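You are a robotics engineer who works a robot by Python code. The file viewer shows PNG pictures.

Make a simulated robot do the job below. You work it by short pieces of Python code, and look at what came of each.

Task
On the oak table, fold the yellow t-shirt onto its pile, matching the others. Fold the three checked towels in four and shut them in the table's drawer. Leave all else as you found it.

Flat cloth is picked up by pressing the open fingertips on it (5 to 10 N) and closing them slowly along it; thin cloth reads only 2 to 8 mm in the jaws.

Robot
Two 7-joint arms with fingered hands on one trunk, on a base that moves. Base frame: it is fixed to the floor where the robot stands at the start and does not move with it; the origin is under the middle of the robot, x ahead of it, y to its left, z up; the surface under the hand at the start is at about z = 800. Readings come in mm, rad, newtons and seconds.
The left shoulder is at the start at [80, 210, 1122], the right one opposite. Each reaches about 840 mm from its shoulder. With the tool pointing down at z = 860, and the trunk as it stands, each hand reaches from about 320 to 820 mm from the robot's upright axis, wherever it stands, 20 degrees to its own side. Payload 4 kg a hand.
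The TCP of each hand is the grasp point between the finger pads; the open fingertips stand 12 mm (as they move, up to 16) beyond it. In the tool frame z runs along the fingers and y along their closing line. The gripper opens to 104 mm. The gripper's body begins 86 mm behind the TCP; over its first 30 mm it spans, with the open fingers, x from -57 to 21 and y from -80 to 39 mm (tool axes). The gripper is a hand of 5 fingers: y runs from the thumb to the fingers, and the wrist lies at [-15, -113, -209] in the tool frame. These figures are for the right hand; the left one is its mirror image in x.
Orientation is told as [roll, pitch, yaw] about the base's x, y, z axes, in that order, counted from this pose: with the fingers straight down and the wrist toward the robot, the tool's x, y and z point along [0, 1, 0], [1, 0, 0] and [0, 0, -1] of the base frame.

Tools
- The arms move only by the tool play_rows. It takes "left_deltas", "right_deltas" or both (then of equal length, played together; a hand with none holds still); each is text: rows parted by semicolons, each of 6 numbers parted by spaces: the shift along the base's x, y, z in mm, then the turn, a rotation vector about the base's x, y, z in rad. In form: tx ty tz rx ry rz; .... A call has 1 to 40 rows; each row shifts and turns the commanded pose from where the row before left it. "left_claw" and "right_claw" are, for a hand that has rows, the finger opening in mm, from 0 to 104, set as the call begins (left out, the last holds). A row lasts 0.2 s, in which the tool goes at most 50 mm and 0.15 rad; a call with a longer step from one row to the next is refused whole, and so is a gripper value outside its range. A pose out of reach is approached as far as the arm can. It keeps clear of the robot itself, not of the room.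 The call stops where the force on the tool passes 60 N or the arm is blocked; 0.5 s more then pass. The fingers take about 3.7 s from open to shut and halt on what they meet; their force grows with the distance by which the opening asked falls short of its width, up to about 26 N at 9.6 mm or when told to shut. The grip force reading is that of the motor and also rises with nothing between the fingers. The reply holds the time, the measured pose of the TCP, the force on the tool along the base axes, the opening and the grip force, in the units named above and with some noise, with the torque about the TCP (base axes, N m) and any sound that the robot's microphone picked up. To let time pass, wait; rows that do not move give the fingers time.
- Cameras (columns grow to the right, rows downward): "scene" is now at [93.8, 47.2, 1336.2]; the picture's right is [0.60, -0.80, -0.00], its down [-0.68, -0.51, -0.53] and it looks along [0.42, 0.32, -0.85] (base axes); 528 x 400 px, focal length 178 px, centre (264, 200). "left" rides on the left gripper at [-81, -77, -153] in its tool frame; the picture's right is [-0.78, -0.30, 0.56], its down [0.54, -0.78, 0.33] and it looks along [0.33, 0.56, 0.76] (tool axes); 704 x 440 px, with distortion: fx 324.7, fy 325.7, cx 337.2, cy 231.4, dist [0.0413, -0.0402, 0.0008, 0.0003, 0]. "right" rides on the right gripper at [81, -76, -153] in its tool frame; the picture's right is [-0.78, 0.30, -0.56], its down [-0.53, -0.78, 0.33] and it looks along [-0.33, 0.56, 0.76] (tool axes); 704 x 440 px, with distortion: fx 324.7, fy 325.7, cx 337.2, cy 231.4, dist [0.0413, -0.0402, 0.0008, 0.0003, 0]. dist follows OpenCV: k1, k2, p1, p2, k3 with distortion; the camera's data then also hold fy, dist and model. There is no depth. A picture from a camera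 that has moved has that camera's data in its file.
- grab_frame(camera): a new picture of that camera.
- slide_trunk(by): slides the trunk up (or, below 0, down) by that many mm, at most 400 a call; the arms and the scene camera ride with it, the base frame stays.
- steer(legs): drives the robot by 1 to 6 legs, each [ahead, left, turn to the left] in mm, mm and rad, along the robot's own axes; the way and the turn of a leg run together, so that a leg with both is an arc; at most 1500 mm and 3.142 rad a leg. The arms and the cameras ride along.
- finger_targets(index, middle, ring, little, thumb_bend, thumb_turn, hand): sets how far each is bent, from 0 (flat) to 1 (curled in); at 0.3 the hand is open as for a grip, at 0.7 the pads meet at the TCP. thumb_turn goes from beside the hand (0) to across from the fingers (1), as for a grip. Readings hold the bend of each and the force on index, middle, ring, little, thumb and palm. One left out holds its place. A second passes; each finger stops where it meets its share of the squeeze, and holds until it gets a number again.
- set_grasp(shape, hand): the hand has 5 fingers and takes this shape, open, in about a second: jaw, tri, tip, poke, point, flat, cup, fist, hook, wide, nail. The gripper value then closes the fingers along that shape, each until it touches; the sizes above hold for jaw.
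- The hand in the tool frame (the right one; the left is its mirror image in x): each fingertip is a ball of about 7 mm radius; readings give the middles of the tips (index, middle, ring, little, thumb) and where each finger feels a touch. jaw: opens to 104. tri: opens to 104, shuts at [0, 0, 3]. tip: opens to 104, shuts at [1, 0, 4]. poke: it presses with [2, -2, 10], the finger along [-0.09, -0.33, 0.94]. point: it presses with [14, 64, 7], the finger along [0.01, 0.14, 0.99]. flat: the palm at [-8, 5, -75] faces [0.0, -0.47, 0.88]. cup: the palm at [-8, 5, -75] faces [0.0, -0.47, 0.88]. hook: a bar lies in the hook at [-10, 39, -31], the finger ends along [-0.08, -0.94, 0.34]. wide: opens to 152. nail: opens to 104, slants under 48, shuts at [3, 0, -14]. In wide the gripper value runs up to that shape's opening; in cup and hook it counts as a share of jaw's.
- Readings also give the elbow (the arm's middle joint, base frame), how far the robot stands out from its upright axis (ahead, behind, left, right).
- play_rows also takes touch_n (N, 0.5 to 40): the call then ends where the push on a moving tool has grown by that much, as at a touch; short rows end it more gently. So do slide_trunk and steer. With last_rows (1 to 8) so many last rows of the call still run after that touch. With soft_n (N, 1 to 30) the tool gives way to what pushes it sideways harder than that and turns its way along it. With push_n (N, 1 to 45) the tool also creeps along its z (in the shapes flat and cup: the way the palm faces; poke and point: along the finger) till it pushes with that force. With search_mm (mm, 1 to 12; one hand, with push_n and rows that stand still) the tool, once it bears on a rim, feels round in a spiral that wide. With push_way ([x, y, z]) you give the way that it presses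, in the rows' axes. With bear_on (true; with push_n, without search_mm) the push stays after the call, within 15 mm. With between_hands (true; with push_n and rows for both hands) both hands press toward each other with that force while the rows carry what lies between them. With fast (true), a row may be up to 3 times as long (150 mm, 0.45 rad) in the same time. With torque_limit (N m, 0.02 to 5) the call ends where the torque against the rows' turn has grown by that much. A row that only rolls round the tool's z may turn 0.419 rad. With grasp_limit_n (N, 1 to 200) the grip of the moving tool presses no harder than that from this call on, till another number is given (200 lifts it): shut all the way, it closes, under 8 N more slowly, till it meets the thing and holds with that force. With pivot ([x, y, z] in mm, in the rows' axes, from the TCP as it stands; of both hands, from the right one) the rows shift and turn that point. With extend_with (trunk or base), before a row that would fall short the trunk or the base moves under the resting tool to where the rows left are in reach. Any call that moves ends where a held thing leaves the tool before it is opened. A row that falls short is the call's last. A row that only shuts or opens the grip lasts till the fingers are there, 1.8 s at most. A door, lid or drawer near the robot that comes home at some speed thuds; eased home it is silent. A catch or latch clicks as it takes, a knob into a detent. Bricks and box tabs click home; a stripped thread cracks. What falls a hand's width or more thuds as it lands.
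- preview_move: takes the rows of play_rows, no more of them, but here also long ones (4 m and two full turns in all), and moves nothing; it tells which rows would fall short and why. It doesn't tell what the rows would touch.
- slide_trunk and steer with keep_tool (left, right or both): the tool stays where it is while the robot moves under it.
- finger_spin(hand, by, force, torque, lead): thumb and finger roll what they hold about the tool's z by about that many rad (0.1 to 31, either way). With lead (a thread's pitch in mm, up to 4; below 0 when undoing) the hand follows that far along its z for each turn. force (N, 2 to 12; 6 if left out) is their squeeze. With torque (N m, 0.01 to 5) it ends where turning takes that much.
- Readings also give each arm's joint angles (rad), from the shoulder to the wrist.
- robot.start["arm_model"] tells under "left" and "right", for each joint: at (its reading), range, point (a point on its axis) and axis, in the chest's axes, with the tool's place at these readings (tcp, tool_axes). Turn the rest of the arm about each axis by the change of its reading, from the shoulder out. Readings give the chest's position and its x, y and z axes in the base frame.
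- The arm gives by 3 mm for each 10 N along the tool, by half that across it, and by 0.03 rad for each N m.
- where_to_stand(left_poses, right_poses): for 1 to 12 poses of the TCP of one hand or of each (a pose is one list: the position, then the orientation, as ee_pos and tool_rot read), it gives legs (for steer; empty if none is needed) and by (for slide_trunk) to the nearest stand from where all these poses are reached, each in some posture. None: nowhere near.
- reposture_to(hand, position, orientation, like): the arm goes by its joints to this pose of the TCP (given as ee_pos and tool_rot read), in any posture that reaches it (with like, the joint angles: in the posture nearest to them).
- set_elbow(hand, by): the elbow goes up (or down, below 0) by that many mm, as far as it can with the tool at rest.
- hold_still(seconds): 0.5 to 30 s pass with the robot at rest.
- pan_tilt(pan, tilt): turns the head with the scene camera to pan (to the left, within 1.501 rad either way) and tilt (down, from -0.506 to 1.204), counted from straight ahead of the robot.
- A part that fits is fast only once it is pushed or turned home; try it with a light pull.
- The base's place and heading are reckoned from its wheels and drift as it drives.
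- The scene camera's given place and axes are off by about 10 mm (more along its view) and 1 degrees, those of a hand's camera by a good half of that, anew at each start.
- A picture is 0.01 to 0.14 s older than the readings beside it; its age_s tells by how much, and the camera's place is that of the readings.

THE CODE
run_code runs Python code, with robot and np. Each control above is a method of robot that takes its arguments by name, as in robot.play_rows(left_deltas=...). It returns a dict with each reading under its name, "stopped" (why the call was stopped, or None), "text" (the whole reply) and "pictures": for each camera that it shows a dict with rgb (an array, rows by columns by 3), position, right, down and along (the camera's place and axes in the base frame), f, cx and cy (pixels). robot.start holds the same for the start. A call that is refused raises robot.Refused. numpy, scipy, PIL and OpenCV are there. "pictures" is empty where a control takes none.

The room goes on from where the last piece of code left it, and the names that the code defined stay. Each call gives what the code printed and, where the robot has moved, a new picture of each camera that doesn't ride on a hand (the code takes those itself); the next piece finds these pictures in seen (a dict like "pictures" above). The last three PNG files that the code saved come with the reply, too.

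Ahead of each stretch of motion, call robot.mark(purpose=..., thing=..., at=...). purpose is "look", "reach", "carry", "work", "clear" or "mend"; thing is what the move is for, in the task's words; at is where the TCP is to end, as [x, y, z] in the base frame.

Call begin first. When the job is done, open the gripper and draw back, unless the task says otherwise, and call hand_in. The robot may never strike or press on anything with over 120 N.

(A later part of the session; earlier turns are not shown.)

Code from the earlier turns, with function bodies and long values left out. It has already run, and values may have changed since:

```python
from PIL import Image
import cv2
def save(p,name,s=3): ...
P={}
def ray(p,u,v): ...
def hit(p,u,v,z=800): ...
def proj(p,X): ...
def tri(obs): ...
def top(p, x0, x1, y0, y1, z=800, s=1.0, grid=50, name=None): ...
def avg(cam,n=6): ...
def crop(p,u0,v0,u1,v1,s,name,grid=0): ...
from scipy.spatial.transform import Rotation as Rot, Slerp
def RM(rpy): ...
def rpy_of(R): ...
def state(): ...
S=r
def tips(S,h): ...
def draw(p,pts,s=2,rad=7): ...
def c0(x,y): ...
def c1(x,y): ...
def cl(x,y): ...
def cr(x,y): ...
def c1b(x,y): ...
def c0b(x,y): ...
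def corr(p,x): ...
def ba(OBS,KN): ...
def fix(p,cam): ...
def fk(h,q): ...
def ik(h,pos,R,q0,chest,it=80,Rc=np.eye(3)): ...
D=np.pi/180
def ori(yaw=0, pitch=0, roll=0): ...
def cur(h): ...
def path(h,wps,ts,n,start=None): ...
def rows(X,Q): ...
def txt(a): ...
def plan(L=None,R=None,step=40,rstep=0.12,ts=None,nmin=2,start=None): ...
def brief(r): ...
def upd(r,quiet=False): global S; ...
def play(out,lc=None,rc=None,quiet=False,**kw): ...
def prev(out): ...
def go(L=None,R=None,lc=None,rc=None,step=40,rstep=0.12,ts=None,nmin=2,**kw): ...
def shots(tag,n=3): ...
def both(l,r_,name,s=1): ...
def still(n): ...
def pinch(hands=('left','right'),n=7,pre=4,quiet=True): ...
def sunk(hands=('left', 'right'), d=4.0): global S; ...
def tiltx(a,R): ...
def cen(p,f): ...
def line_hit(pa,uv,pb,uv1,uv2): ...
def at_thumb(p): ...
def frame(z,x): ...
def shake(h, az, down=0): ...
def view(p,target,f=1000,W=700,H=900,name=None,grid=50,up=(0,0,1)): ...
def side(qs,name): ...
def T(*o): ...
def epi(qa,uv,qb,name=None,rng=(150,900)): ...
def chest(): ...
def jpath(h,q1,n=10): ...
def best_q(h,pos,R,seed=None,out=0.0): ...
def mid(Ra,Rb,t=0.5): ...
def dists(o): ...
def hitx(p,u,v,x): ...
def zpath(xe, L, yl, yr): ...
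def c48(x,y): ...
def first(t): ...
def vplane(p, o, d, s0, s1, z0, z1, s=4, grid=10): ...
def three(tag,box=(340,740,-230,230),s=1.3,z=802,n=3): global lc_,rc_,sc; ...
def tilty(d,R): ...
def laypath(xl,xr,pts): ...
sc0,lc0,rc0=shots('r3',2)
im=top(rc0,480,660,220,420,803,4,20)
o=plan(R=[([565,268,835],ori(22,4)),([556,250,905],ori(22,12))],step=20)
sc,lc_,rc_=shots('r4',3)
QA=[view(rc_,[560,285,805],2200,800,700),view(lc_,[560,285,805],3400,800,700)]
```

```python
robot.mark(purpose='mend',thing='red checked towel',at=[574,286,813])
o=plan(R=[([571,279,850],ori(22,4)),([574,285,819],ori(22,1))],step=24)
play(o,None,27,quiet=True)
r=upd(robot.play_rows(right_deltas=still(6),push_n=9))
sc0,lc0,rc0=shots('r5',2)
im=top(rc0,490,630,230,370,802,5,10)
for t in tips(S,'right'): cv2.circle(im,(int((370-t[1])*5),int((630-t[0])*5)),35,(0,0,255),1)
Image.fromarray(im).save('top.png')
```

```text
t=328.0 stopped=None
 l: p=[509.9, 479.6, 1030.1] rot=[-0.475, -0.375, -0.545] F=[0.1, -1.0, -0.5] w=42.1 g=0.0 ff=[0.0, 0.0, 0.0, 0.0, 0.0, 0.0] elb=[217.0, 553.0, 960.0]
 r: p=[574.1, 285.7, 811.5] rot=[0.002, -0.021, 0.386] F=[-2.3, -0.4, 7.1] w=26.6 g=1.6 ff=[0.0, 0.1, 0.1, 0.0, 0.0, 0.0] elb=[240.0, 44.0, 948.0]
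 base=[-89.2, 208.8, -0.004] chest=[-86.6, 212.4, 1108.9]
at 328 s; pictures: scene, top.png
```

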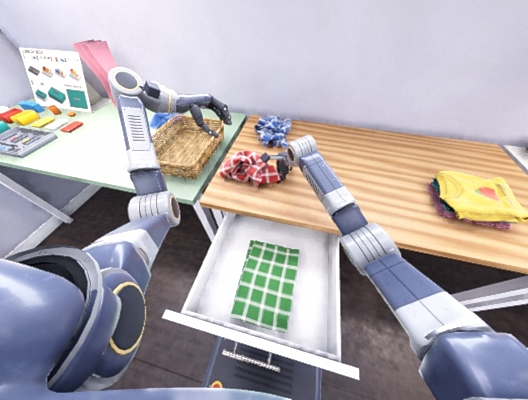

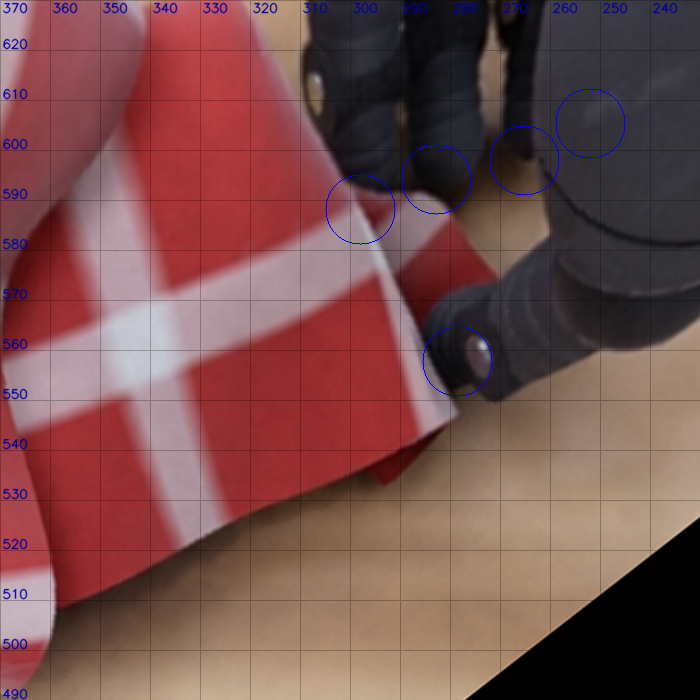

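```python
r=upd(robot.play_rows(right_deltas=still(2),right_claw=0,push_n=9)); sunk(('right',))
robot.mark(purpose='work',thing='red checked towel',at=[566,266,880])
o=plan(R=[([574,284,830],ori(22,3)),([566,268,880],ori(22,10))],step=16)
play(o)
sc,lc_,rc_=shots('r6',3); both(lc_,rc_,'both.png')
side([view(rc_,S['right_ee_pos'],900,700,700),view(lc_,np.array(S['right_ee_pos'])-[0,0,30],1800,700,700)],'v.png')
```

```text
t=329.9 stopped=None
 l: p=[509.3, 479.8, 1030.4] rot=[-0.475, -0.375, -0.543] F=[0.2, -0.7, -0.1] w=42.1 g=0.1 ff=[0.0, 0.0, 0.0, 0.0, 0.0, 0.1] elb=[217.0, 553.0, 960.0]
 r: p=[574.9, 287.1, 810.4] rot=[0.007, -0.033, 0.387] F=[-3.0, -0.6, 10.1] w=4.3 g=25.7 ff=[8.7, 0.1, 0.0, 0.1, 0.0, 0.0] elb=[239.0, 43.0, 946.0]
 base=[-89.2, 208.8, -0.004] chest=[-87.3, 212.4, 1108.9]
t=331.6 stopped=None
 l: p=[510.4, 479.8, 1029.9] rot=[-0.475, -0.373, -0.543] F=[0.2, -0.3, -0.2] w=42.1 g=0.1 ff=[0.1, 0.0, 0.0, 0.0, 0.1, 0.0] elb=[217.0, 553.0, 960.0]
 r: p=[565.9, 265.6, 875.9] rot=[-0.007, -0.161, 0.379] F=[0.3, 1.5, -2.0] w=0.0 g=26.0 ff=[0.1, 0.0, 0.0, 0.0, 0.0, 0.0] elb=[233.0, 18.0, 932.0]
 base=[-89.2, 208.8, -0.004] chest=[-85.4, 212.5, 1108.8]
at 332 s; pictures: scene, both.png, v.png
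```

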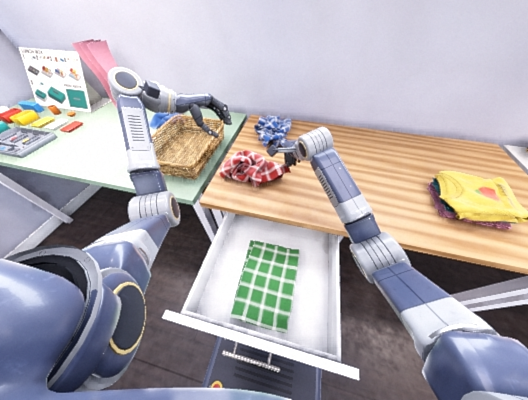

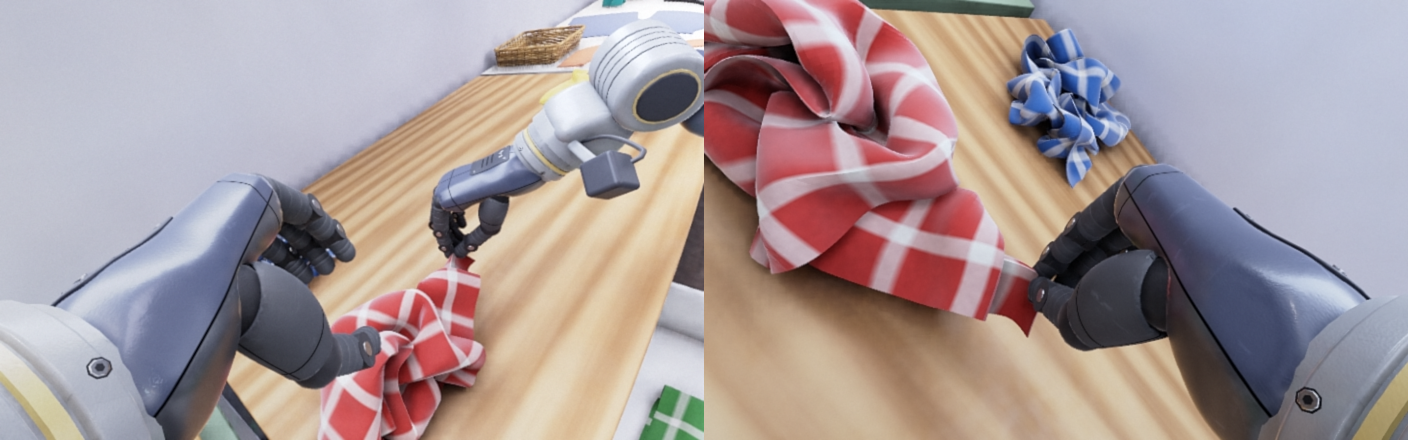

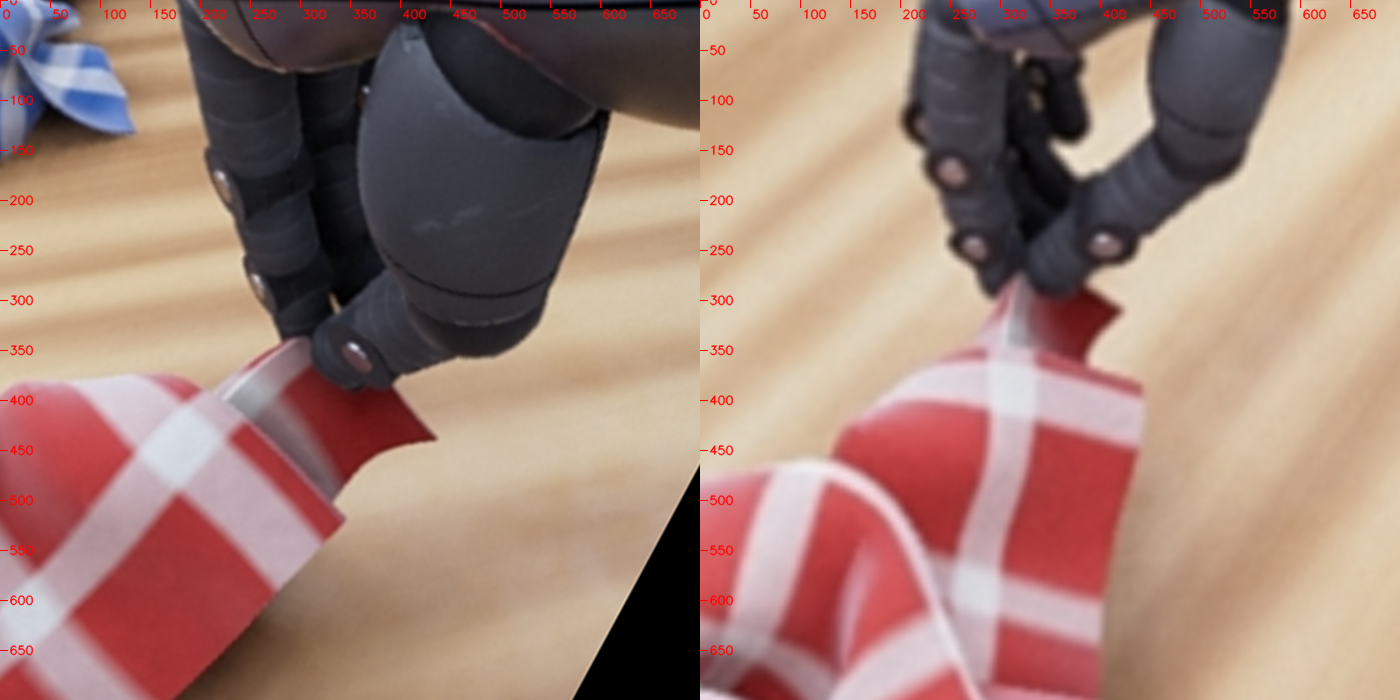

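```python
crop(sc,150,330,400,400,5,'s.png',10)
for u,v in ((264,386),(230,386),(300,390),(340,395)):
    print((u,v),[(hit(sc,u,v,z)-[-89.2,208.8,0]).round() for z in (610,690,765,900)])
Lp=[([505,480,1020],mid(cur('left')[1],shake('left',-45,20))),([500,480,990],shake('left',-45,20))]
Rp=[([580,235,1070],ori(22,30)),([600,170,1290],ori(20,55))]
o=plan(L=Lp,R=Rp,step=36); pv=prev(o); print(dists(o).round())
c,Rc=chest()
for h,W in (('left',Lp),('right',Rp)):
    q=np.array(S[h+'_joint angles']); print(h,q)
    for p,Rm in W:
        q,e,er,pt=ik(h,p,Rm,q,c,Rc=Rc); print(h,q.round(2),round(e,1),pt[3].round(),pt[5].round())
```

```text
(264, 386) [array([ 24.,   1., 610.]), array([ 35.,   4., 690.]), array([ 45.,   6., 765.]), array([ 63.,  11., 900.])]
(230, 386) [array([  3.,  94., 610.]), array([ 16.,  87., 690.]), array([ 28.,  79., 765.]), array([ 50.,  66., 900.])]
(300, 390) [array([ 39., -98., 610.]), array([ 48., -85., 690.]), array([ 56., -72., 765.]), array([ 72., -49., 900.])]
(340, 395) [array([  54., -207.,  610.]), array([  61., -181.,  690.]), array([  68., -157.,  765.]), array([  81., -113.,  900.])]
preview 14 rows: every row is in reach
left fingertips at the last pose, as now bent (base frame): [[524.0, 496.0, 994.0], [520.0, 500.0, 978.0], [514.0, 507.0, 964.0], [503.0, 520.0, 954.0], [481.0, 458.0, 989.0]]
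right fingertips at the last pose, as now bent (base frame): [[607.0, 176.0, 1295.0], [607.0, 161.0, 1290.0], [610.0, 145.0, 1291.0], [607.0, 128.0, 1300.0], [599.0, 171.0, 1289.0]]
[265. 255. 246. 242. 244. 253. 267. 287. 312. 342. 375. 409. 432. 443.]
left [ 0.532  1.119 -0.03   1.103  1.171 -1.756 -0.443]
left [ 0.46  0.76  0.13  1.56  0.99 -1.48  0.15] 0.1 [166. 504. 877.] [ 334.  629. 1094.]
left [ 0.25  0.43  0.19  1.91  0.53 -1.17  0.89] 0.0 [ 97. 444. 828.] [ 277.  542. 1048.]
right [-0.117  0.995 -0.593  1.129  0.286 -1.204  0.311]
right [-0.02  1.16 -0.51  1.37  0.31 -1.23  0.28] 0.0 [260.  -3. 972.] [ 397.  145. 1195.]
right [ 0.06  1.44 -0.36  1.32  0.37 -1.05  0.19] 0.0 [ 286.  -23. 1050.] [ 383.   75. 1317.]
at 332 s; pictures: scene, s.png
```

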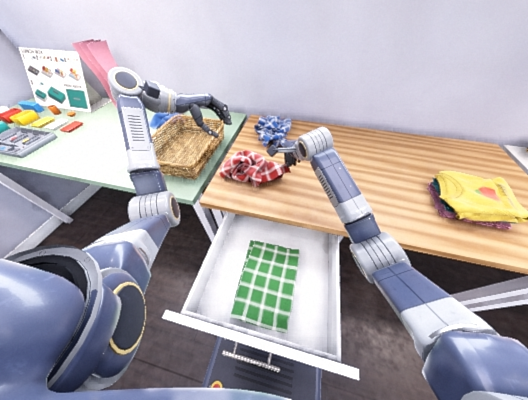

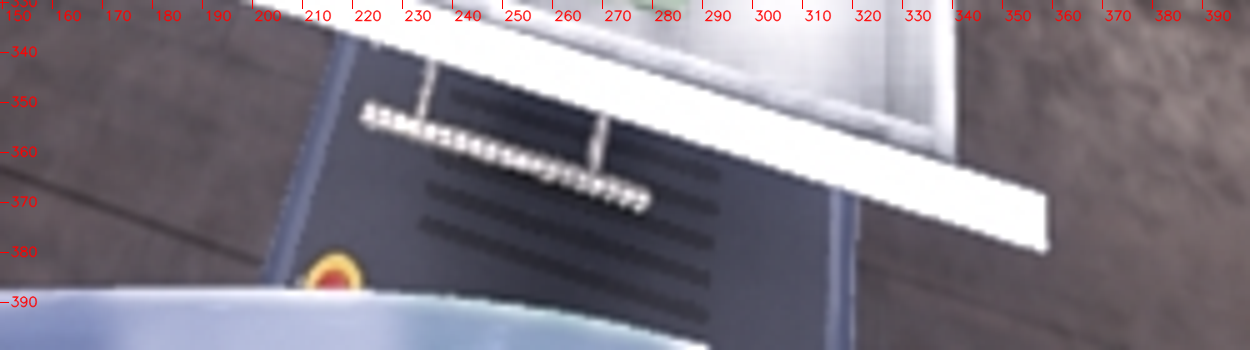

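```python
c=[]
for k,p in P.items():
    if k[0] in 'lr' and isinstance(p,dict) and 'position' in p:
        s=P.get('s'+k[1:])
        if s is None: continue
        cam=np.array(s['position'])
        pts=np.array([[cam[0]-170,cam[1],z] for z in (500,700,850)])
        uv=proj(fix(p,'left' if k[0]=='l' else 'right'),pts)
        ok=(uv[:,0]>-40)&(uv[:,0]<744)&(uv[:,1]>-40)&(uv[:,1]<480)
        if ok.any(): c.append(k); print(k,ok,uv.round().tolist(),np.round(p['position']),cam.round())
ims=[P[k]['rgb'] for k in c[:6]]
while len(ims)%2 or not ims: ims.append(np.zeros((440,704,3),np.uint8))
Image.fromarray(np.vstack([np.hstack(ims[i:i+2]) for i in range(0,len(ims),2)])).save('v.png')
```

```text
at 332 s; pictures: v.png
```

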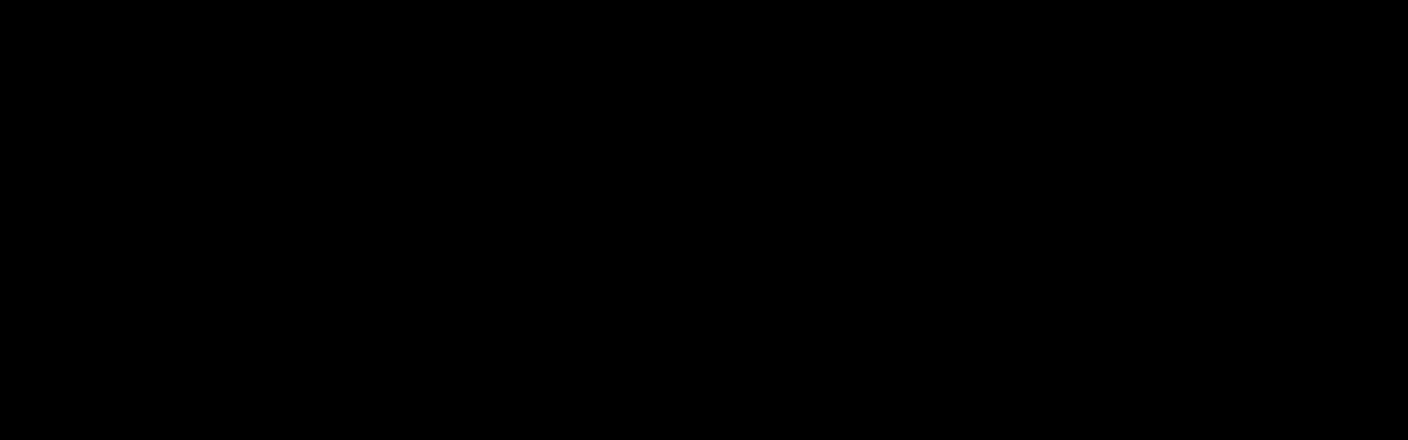

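```python
robot.mark(purpose='work',thing='red checked towel',at=[600,240,1390])
r=upd(robot.slide_trunk(by=95),True)
Lp=[([510,500,1110],mid(cur('left')[1],shake('left',-45,20))),([520,520,1080],shake('left',-45,20))]
Rp=[([580,255,1170],ori(22,30)),([600,240,1390],ori(20,55))]
o=plan(L=Lp,R=Rp,step=36); pv=prev(o); print(dists(o).round())
if 'every row is in reach' in pv['text']:
    play(o)
    sc,lc_,rc_=shots('r7',2); both(lc_,rc_,'both.png'); save(sc,'sc.png',2)
```

```text
preview 13 rows: every row is in reach
left fingertips at the last pose, as now bent (base frame): [[543.0, 536.0, 1085.0], [538.0, 540.0, 1069.0], [533.0, 547.0, 1055.0], [522.0, 560.0, 1045.0], [500.0, 498.0, 1080.0]]
right fingertips at the last pose, as now bent (base frame): [[608.0, 246.0, 1397.0], [607.0, 231.0, 1392.0], [609.0, 214.0, 1392.0], [606.0, 197.0, 1401.0], [599.0, 241.0, 1391.0]]
[264. 254. 245. 242. 247. 258. 275. 298. 325. 357. 390. 414. 425.]
t=336.6 stopped=None
 l: p=[519.3, 519.2, 1080.6] rot=[-1.222, 0.002, 0.789] F=[-0.9, -1.3, -0.1] w=42.1 g=0.1 ff=[0.0, 0.0, 0.0, 0.0, 0.1, 0.1] elb=[113.0, 459.0, 932.0]
 r: p=[599.8, 240.3, 1391.7] rot=[0.002, -0.965, 0.351] F=[-1.2, 0.3, -3.3] w=0.0 g=25.9 ff=[0.0, 0.1, 0.0, 0.0, 0.0, 0.1] elb=[288.0, 17.0, 1162.0]
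 base=[-89.2, 208.8, -0.004] chest=[-85.4, 212.1, 1204.0]
at 337 s; pictures: scene, both.png, sc.png
```

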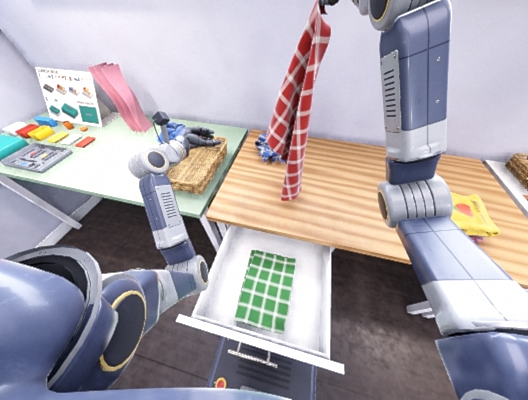

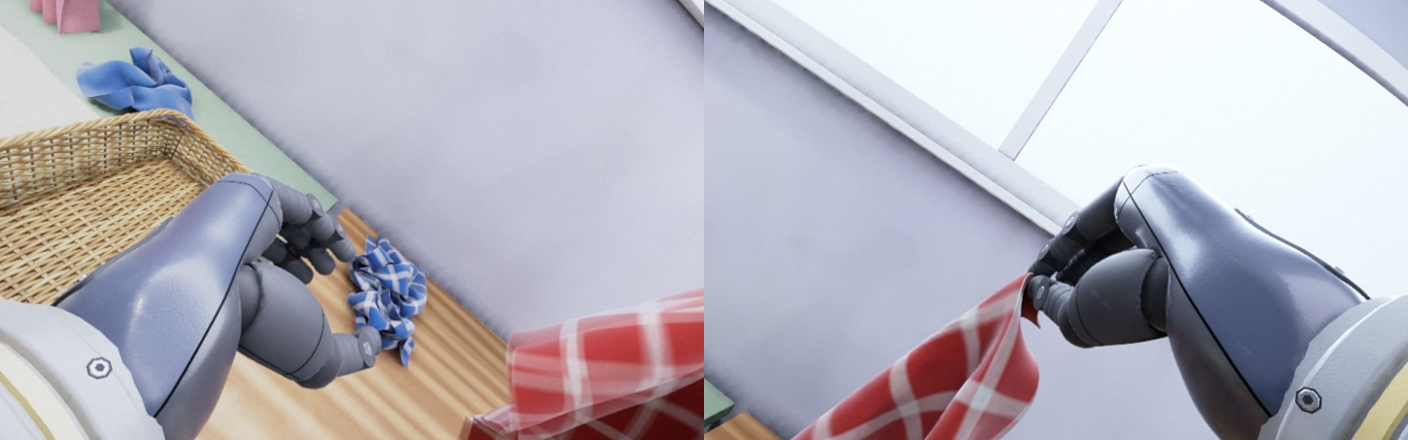

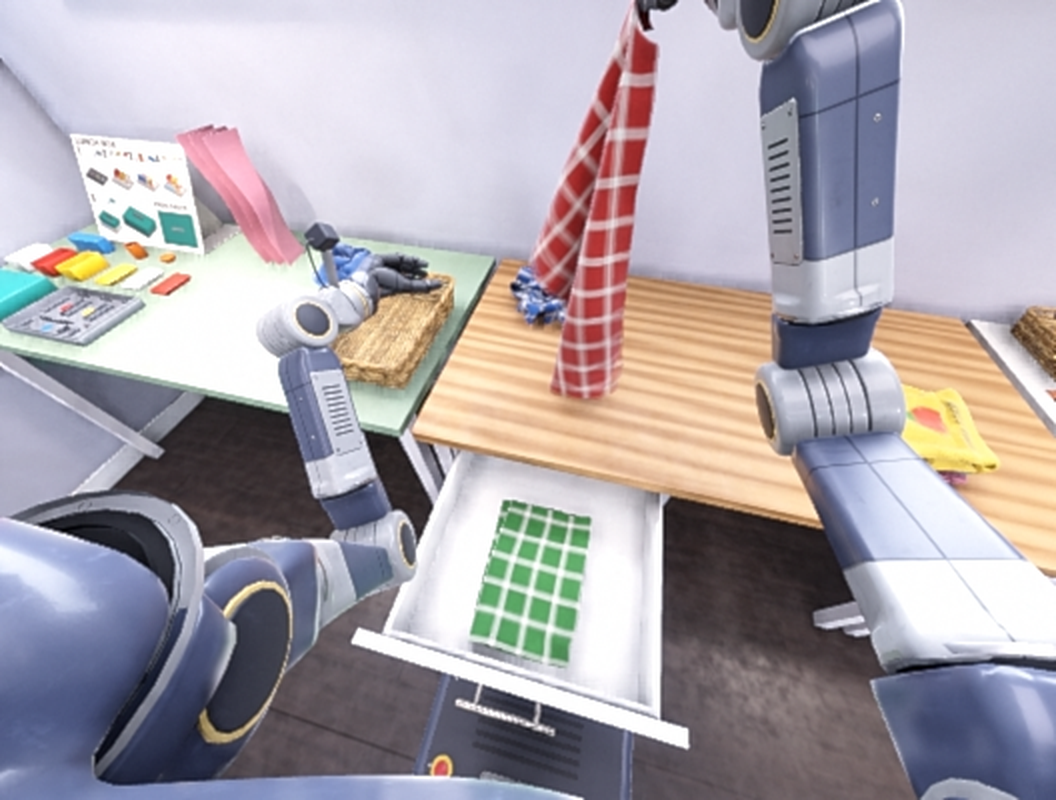

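```python
upd(robot.hold_still(seconds=2),True)
sc,lc_,rc_=shots('r8',4); both(lc_,rc_,'both.png')
tg=[600,270,1080]
QA=[view(sc,tg,1000,600,900),view(lc_,tg,500,600,900),view(rc_,tg,700,600,900)]; side(QA,'v.png')
```

```text
at 343 s; pictures: scene, both.png, v.png
```

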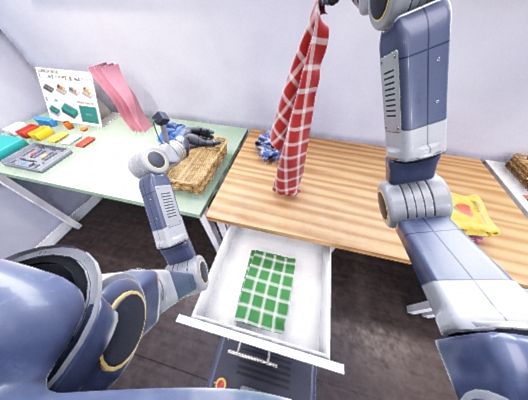

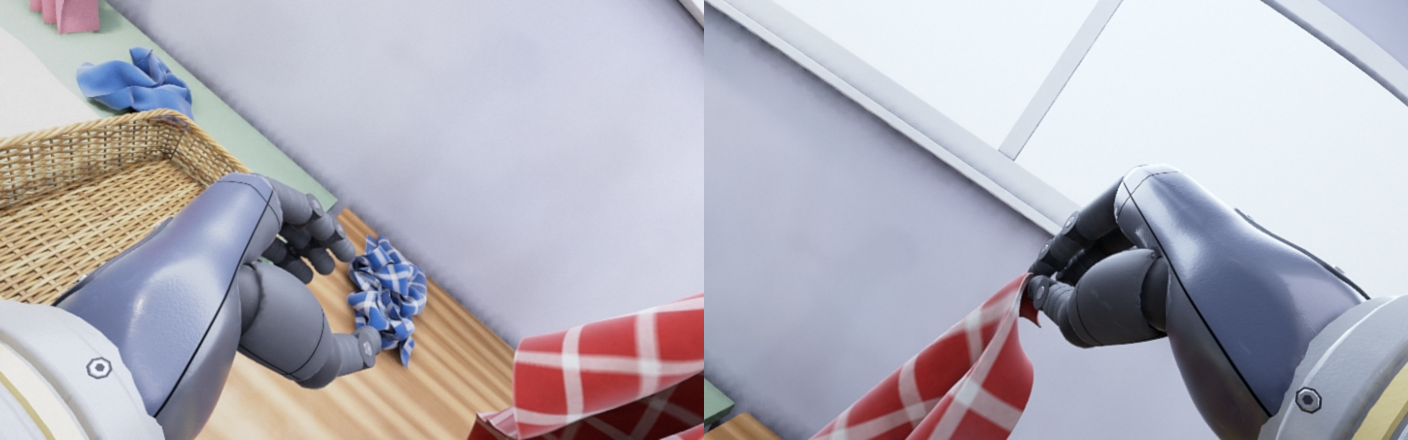

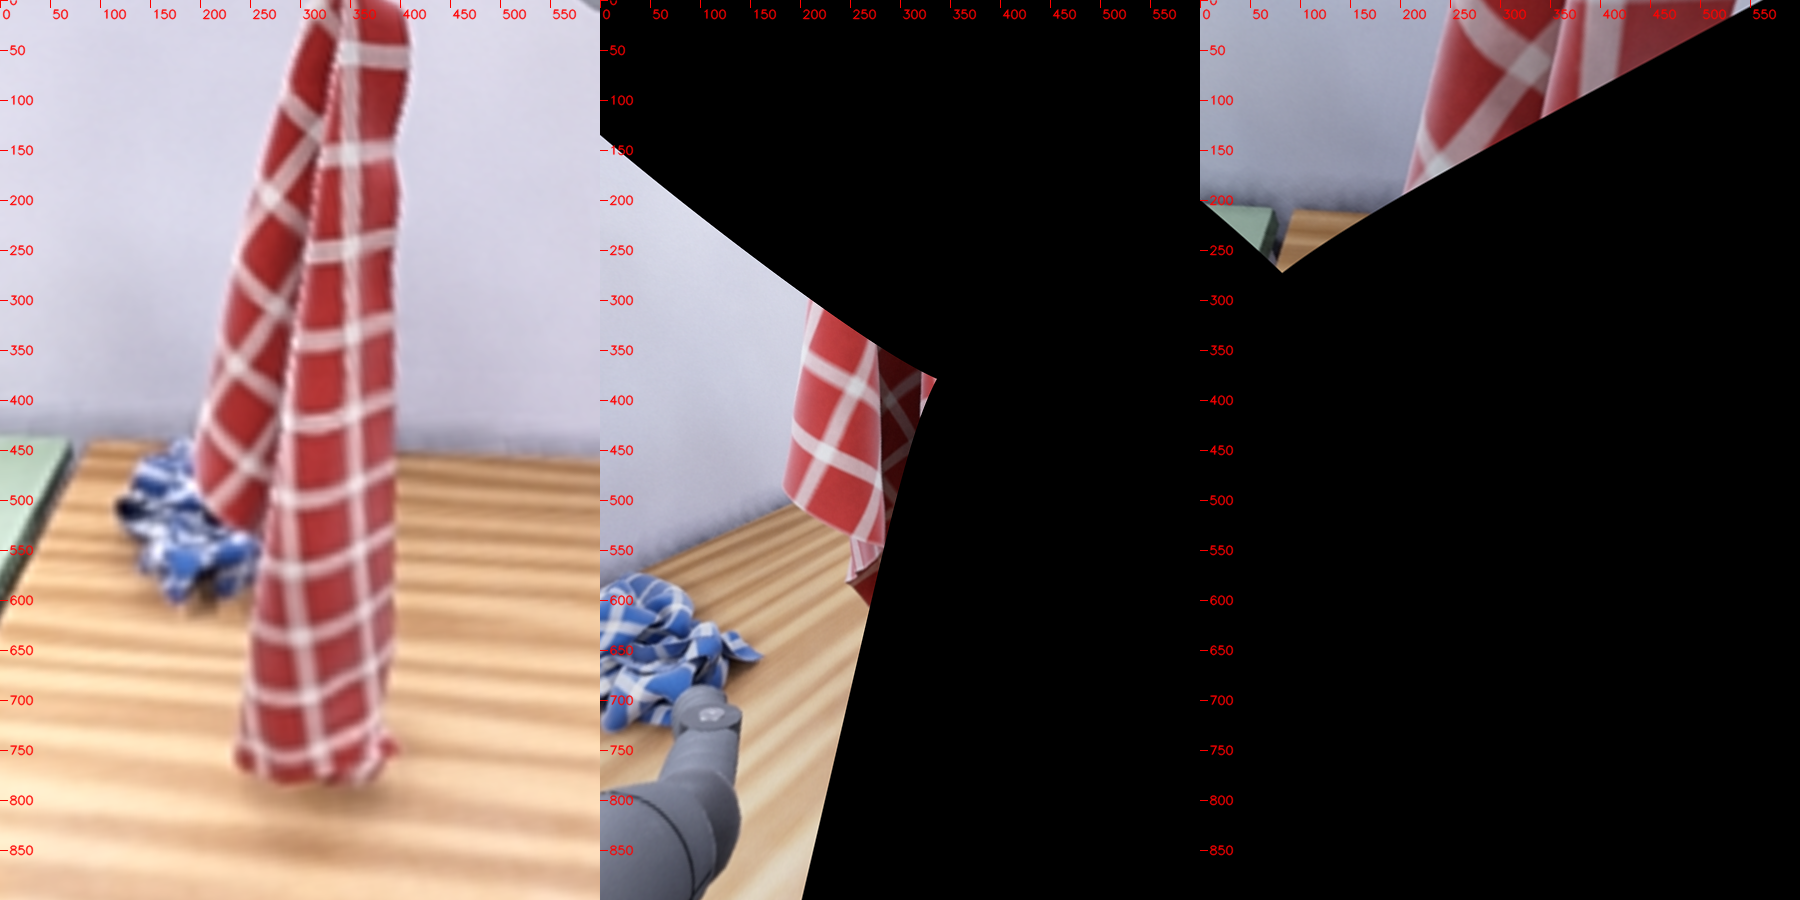

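```python
tg=[600,285,1060]
QA=[view(sc,tg,2400,800,900),view(lc_,tg,1100,800,900)]
epi(QA[1],(0,0),QA[0]) if False else None
side(QA,'v.png')
print(sc['position'],lc_['position'])
```

```text
[  30.597  233.384 1422.938] [ 378.277  553.677 1210.778]
at 343 s; pictures: v.png
```

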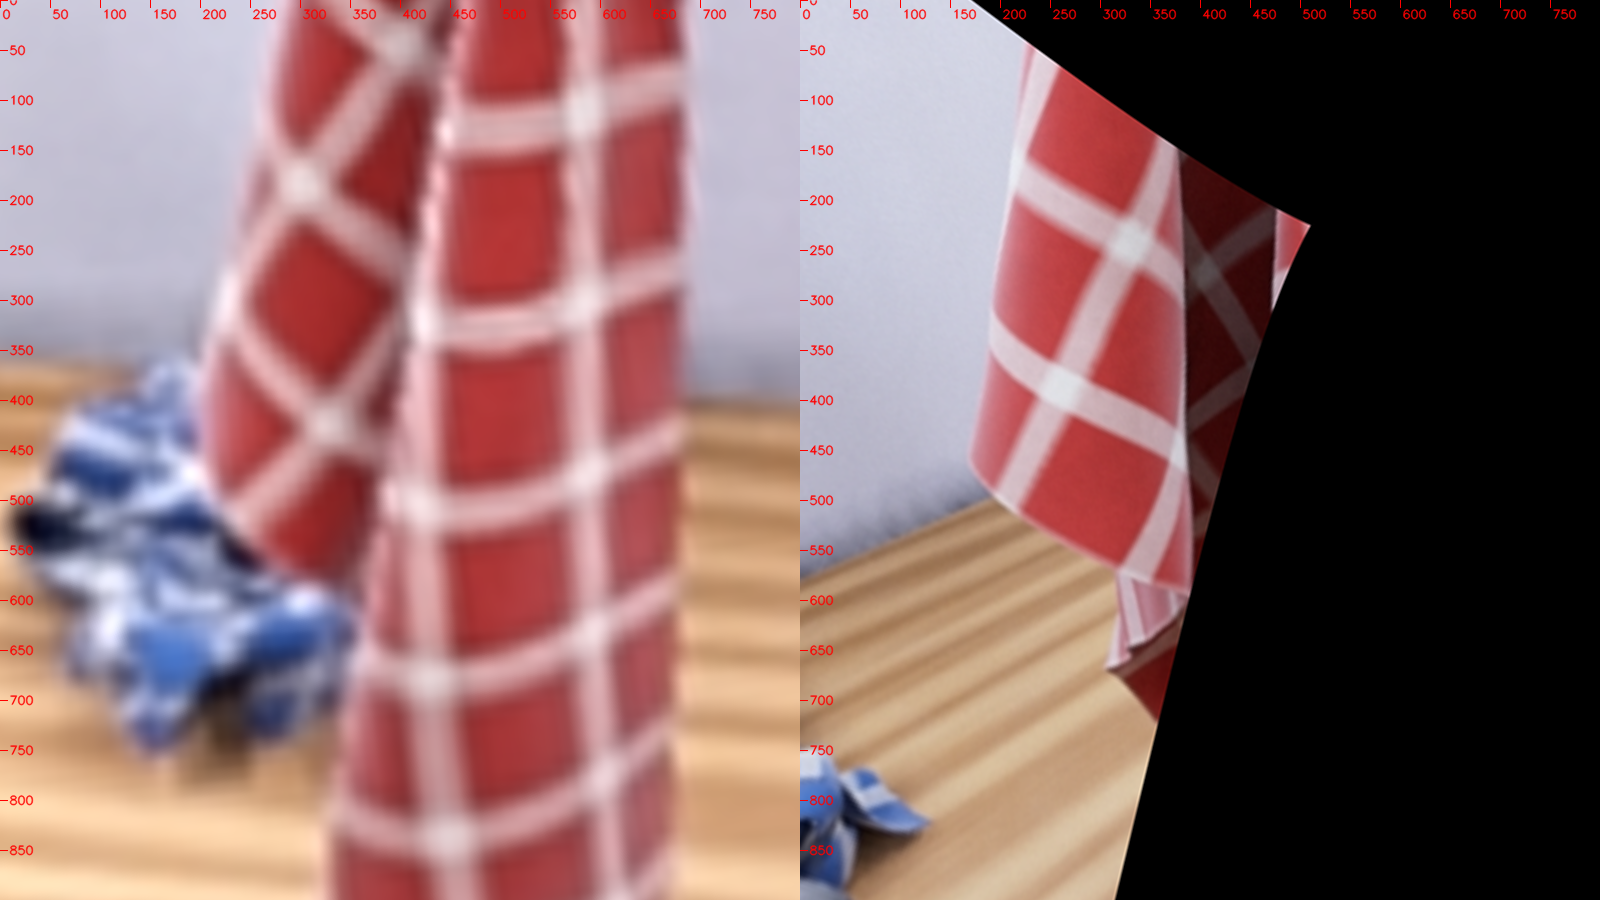

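```python
Pp=np.array(S['right_ee_pos'])
a=T((QA[0],328,428),(QA[1],262,390)); b_=T((QA[0],237,528),(QA[1],200,500)); c_=T((QA[0],300,185),(QA[1],213,178))
d_=T((QA[0],232,305),(QA[1],192,325))
for X in (a,b_,c_,d_): print(np.linalg.norm(X-Pp).round(),(X-Pp).round())
QB=[view(rc_,[610,250,1290],700,800,900),view(sc,[600,250,1290],1500,800,900)]; side(QB,'v.png')
```

```text
[ 630.7  309.8 1066.4] [16.5, 16.5]
[ 632.5  337.5 1031.5] [19.4, 19.4]
[ 637.6  319.6 1139.3] [15.1, 15.1]
[ 633.5  337.8 1099.4] [12.2, 12.2]
334.0 [  31.   69. -325.]
374.0 [  33.   97. -360.]
267.0 [  38.   79. -252.]
310.0 [  34.   97. -292.]
at 343 s; pictures: v.png
```

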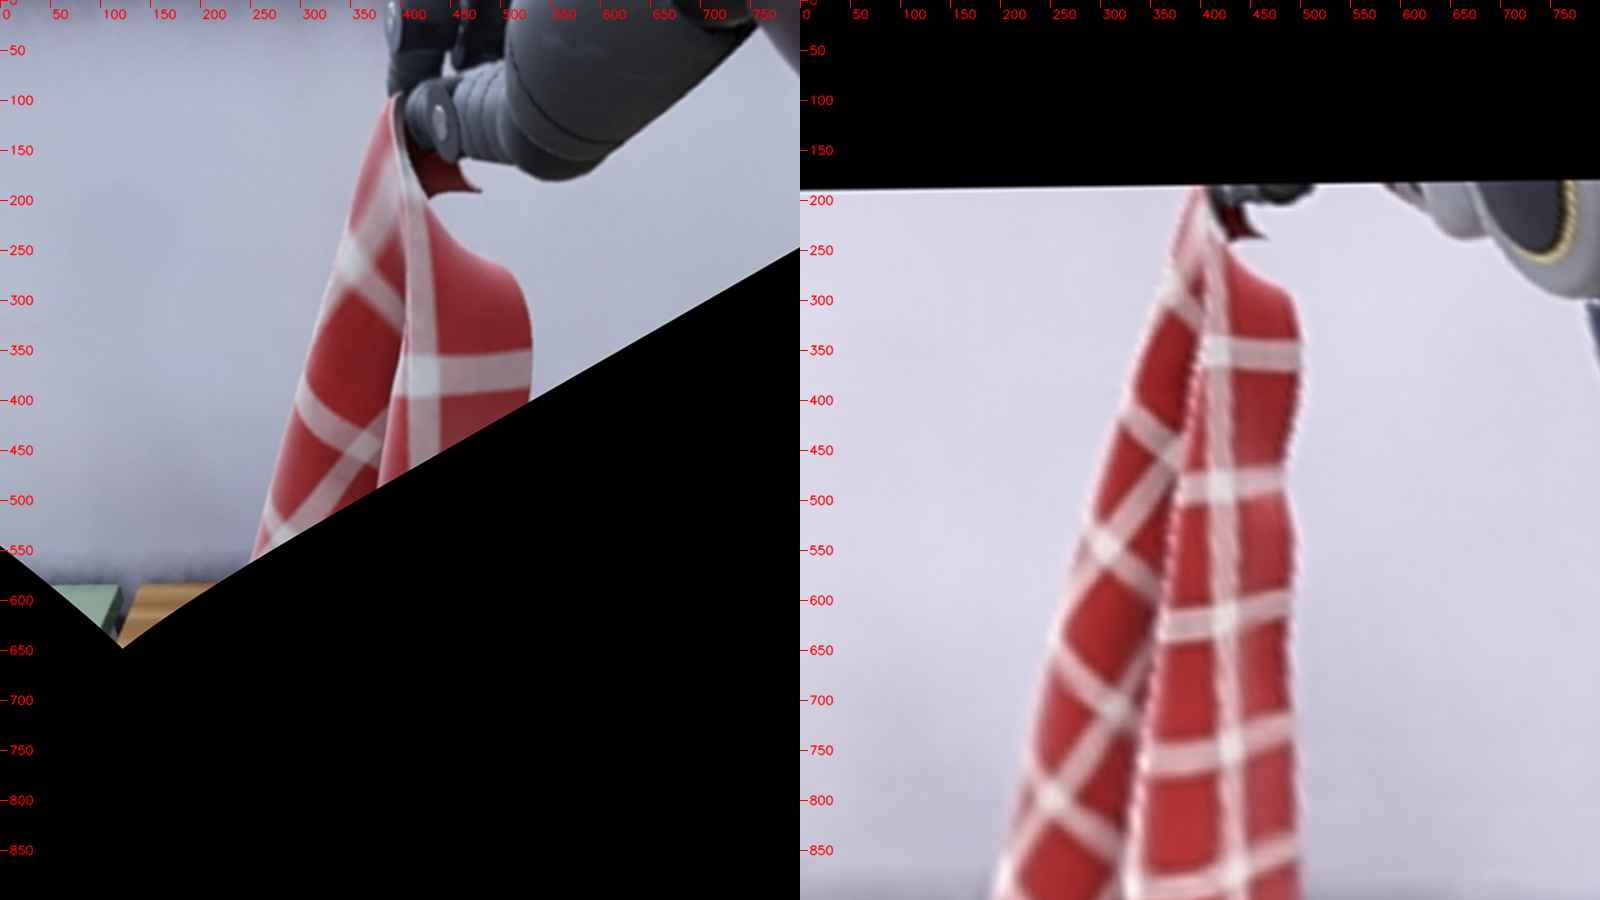

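```python
for pa,pb in (((328,428),(382,445)),((237,528),(335,572)),((232,305),(328,243)),((232,305),(262,390)),((300,185),(372,150))):
    X=T((QA[0],*pa),(QA[1],*pb)); print('   r',np.linalg.norm(X-Pp).round(),(X-Pp).round())
for uv in ((262,390),(200,500),(170,465),(328,243)):
    o,d=ray(QA[1],*uv); print(uv,[(o+d*(y-o[1])/d[1]).round() for y in (340,325,310)])
```

```text
[ 591.8  304.3 1070.9] [0.4, 0.4]
   r 327.0 [  -8.   64. -320.]
[ 589.4  330.8 1036.7] [0.8, 0.8]
   r 366.0 [ -10.   90. -355.]
[ 581.6  329.1 1130. ] [13.6, 13.6]
   r 277.0 [ -18.   89. -261.]
[ 615.9  334.  1093.8] [1.5, 1.5]
   r 312.0 [  16.   94. -298.]
[ 584.7  310.5 1157.9] [8.0, 8.0]
   r 244.0 [ -15.   70. -233.]
(262, 390) [array([ 609.,  340., 1096.]), array([ 625.,  325., 1088.]), array([ 641.,  310., 1080.])]
(200, 500) [array([ 642.,  340., 1049.]), array([ 660.,  325., 1037.]), array([ 679.,  310., 1026.])]
(170, 465) [array([ 656.,  340., 1057.]), array([ 676.,  325., 1047.]), array([ 695.,  310., 1036.])]
(328, 243) [array([ 580.,  340., 1144.]), array([ 594.,  325., 1140.]), array([ 608.,  310., 1135.])]
at 343 s; pictures: none, as the robot has not moved
```

```python
def held(az,down,roll):
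    # right hand: heading az, dip, and rolled index-down by roll (0: palm down)
    R=ori(az,90-down); return R@Rot.from_rotvec([0,0,-roll*D]).as_matrix()
Rt=held(68,5,50); print(Rt.round(2))
c,Rc=chest()
Rp=[([585,225,1400],held(45,22,28)),([545,200,1410],held(68,5,50))]
for p,Rm in Rp: print('opening',round(np.degrees(np.arctan2(Rm[1,1],Rm[0,1]))-90))
Lp=[([515,480,1080],shake('left',-60,15)),([510,430,1080],shake('left',-75,10))]
o=plan(L=Lp,R=Rp,step=30,rstep=0.09); pv=prev(o); print(dists(o).round())
for h,W in (('left',Lp+[([490,290,1080],shake('left',-85,10))]),('right',Rp)):
    q=np.array(S[h+'_joint angles']); print(h,q)
    for p,Rm in W:
        q,e,er,pt=ik(h,p,Rm,q,c,Rc=Rc); print(h,q.round(2),round(e,1),pt[3].round(),pt[5].round())
```

```text
[[-0.62 -0.69  0.37]
 [ 0.18  0.34  0.92]
 [-0.76  0.64 -0.09]]
opening 10
opening 64
preview 18 rows: every row is in reach
left fingertips at the last pose, as now bent (base frame): [[538.0, 433.0, 1085.0], [537.0, 436.0, 1069.0], [536.0, 443.0, 1054.0], [533.0, 457.0, 1041.0], [482.0, 420.0, 1079.0]]
right fingertips at the last pose, as now bent (base frame): [[537.0, 209.0, 1414.0], [553.0, 198.0, 1417.0], [561.0, 195.0, 1432.0], [565.0, 182.0, 1445.0], [544.0, 200.0, 1410.0]]
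[425. 425. 424. 423. 421. 420. 419. 417. 416. 414. 413. 411. 410. 408. 406. 405. 404. 404.]
left [ 0.337  0.503  0.194  1.778  0.609 -1.166  0.796]
left [ 0.37  0.53  0.19  1.65  0.93 -1.23  0.59] 0.4 [119. 466. 935.] [ 313.  602. 1120.]
left [ 0.36  0.57  0.17  1.51  1.16 -1.32  0.46] 0.1 [131. 468. 941.] [ 346.  602. 1102.]
left [ 0.13  0.5   0.07  1.62  1.12 -1.2   0.55] 0.0 [117. 436. 930.] [ 359.  488. 1102.]
right [-0.082  1.491 -0.426  1.236  0.229 -1.021  0.323]
right [ 0.15  1.5  -0.37  0.96  1.63 -0.9  -1.14] 0.0 [ 286.  -50. 1164.] [ 470.   16. 1392.]
right [ 0.08  1.7  -0.11  0.31  2.05 -1.58 -2.04] 0.1 [ 291.  -25. 1222.] [ 554.  -34. 1367.]
at 344 s; pictures: scene
```

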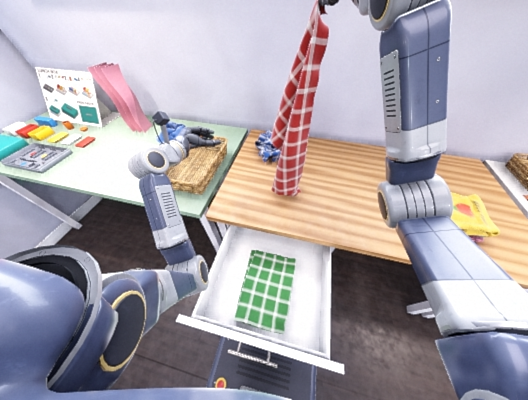

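```python
robot.mark(purpose='work',thing='red checked towel',at=[525,195,1405])
Rp=[([570,220,1398],held(45,22,28)),([522,195,1405],held(66,6,50))]
Lp=[([512,495,1080],shake('left',-55,17)),([500,465,1080],shake('left',-65,14))]
o=plan(L=Lp,R=Rp,step=30,rstep=0.1); pv=prev(o)
if 'every row is in reach' in pv['text']:
    play(o)
    upd(robot.hold_still(seconds=1.5),True)
    sc,lc_,rc_=shots('r9',3); both(lc_,rc_,'both.png')
    tg=[510,240,1080]
    QA=[view(sc,tg,1100,700,900),view(lc_,tg,600,700,900)]; side(QA,'v.png')
```

```text
preview 16 rows: every row is in reach
left fingertips at the last pose, as now bent (base frame): [[527.0, 473.0, 1085.0], [525.0, 477.0, 1069.0], [523.0, 484.0, 1054.0], [518.0, 498.0, 1042.0], [475.0, 451.0, 1079.0]]
right fingertips at the last pose, as now bent (base frame): [[515.0, 204.0, 1408.0], [530.0, 192.0, 1412.0], [538.0, 190.0, 1427.0], [542.0, 177.0, 1440.0], [521.0, 195.0, 1405.0]]
t=347.9 stopped=None
 l: p=[499.9, 466.2, 1080.5] rot=[-1.321, 0.002, 0.433] F=[-0.3, -1.4, -1.8] w=42.1 g=0.1 ff=[0.0, 0.0, 0.1, 0.0, 0.1, 0.1] elb=[116.0, 465.0, 934.0]
 r: p=[522.0, 195.5, 1404.4] rot=[-1.436, -0.691, 2.634] F=[-0.1, -0.1, -0.6] w=0.0 g=25.7 ff=[0.0, 0.1, 0.1, 0.0, 0.0, 0.0] elb=[288.0, -27.0, 1174.0]
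 base=[-89.2, 208.8, -0.004] chest=[-85.2, 211.9, 1204.0]
at 350 s; pictures: scene, both.png, v.png
```

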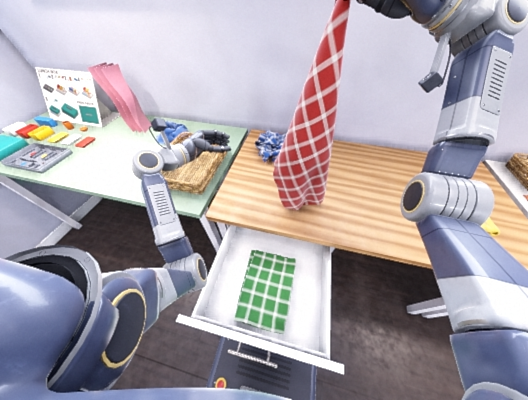

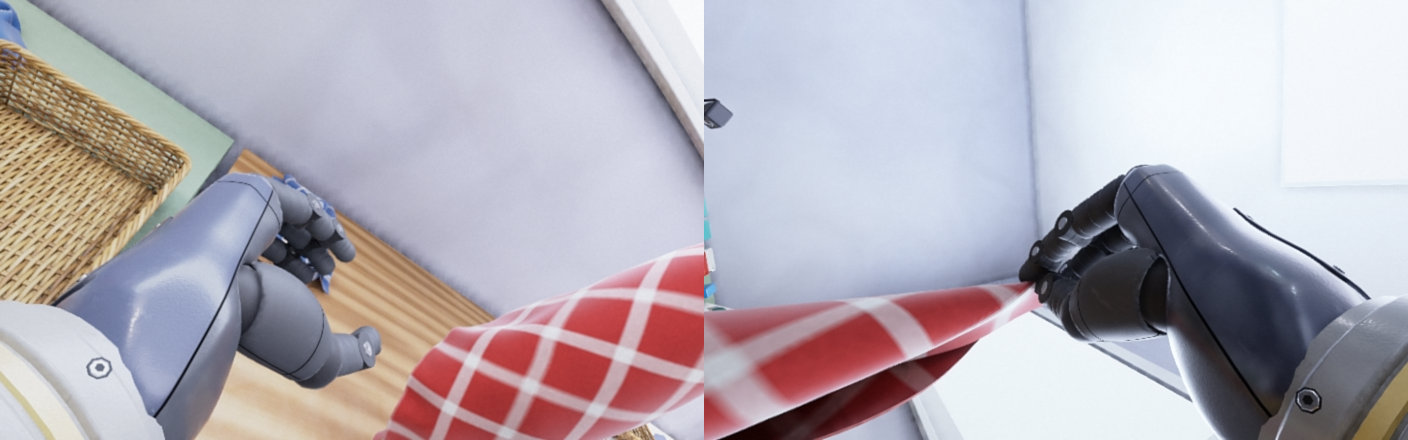

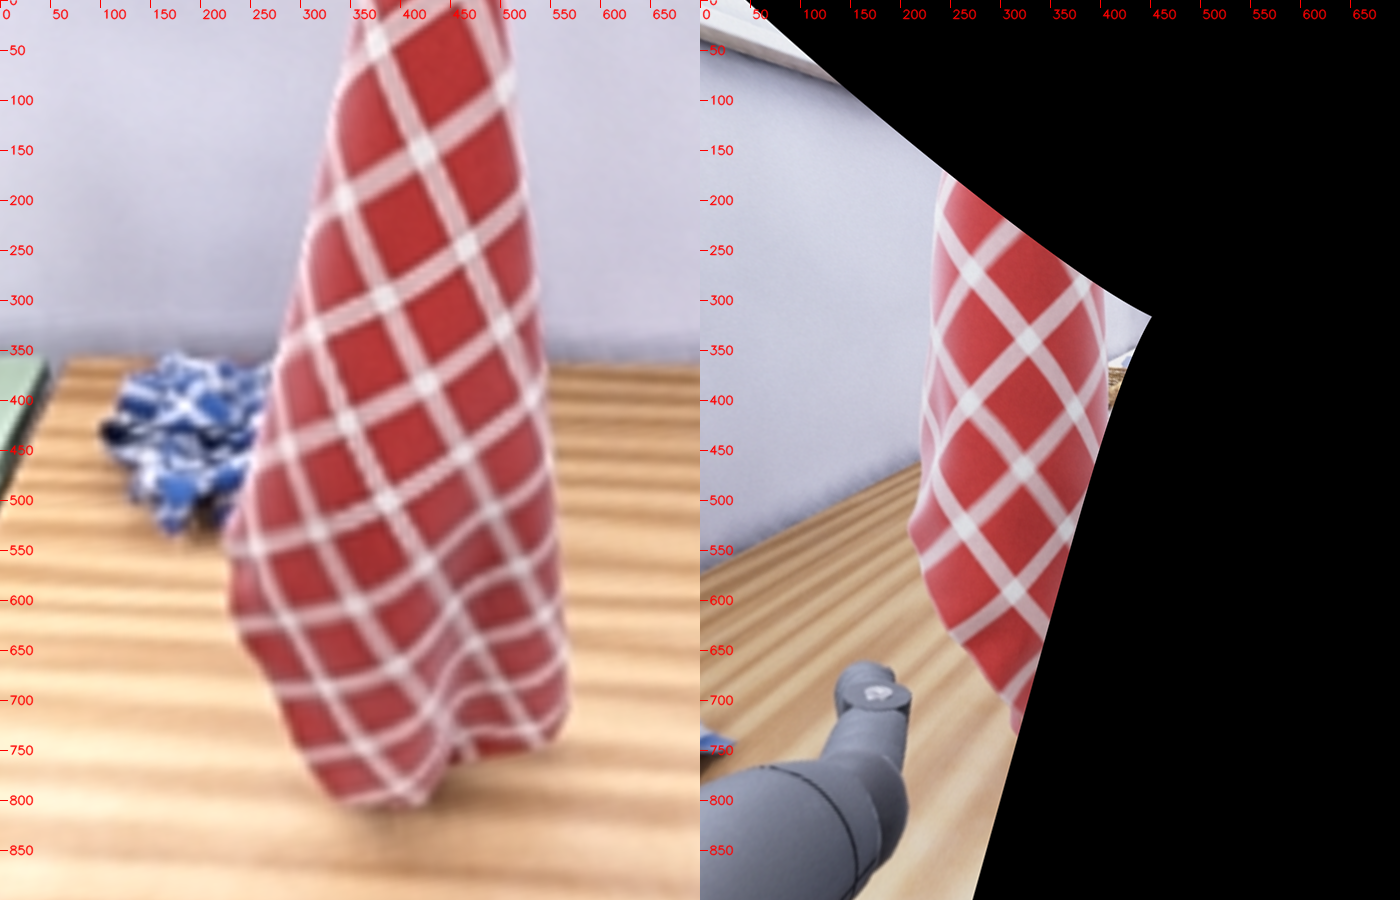

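```python
sc,lc_,rc_=shots('r9',3)
print(rc_['position'],lc_['position'])
QB=[view(rc_,[522,200,1290],600,700,900),view(lc_,[540,250,1060],900,700,900),view(sc,[522,230,1200],900,500,900)]; side(QB,'v.png')
```

```text
[ 462.514   44.131 1309.507] [ 373.968  558.268 1197.602]
at 350 s; pictures: v.png
```

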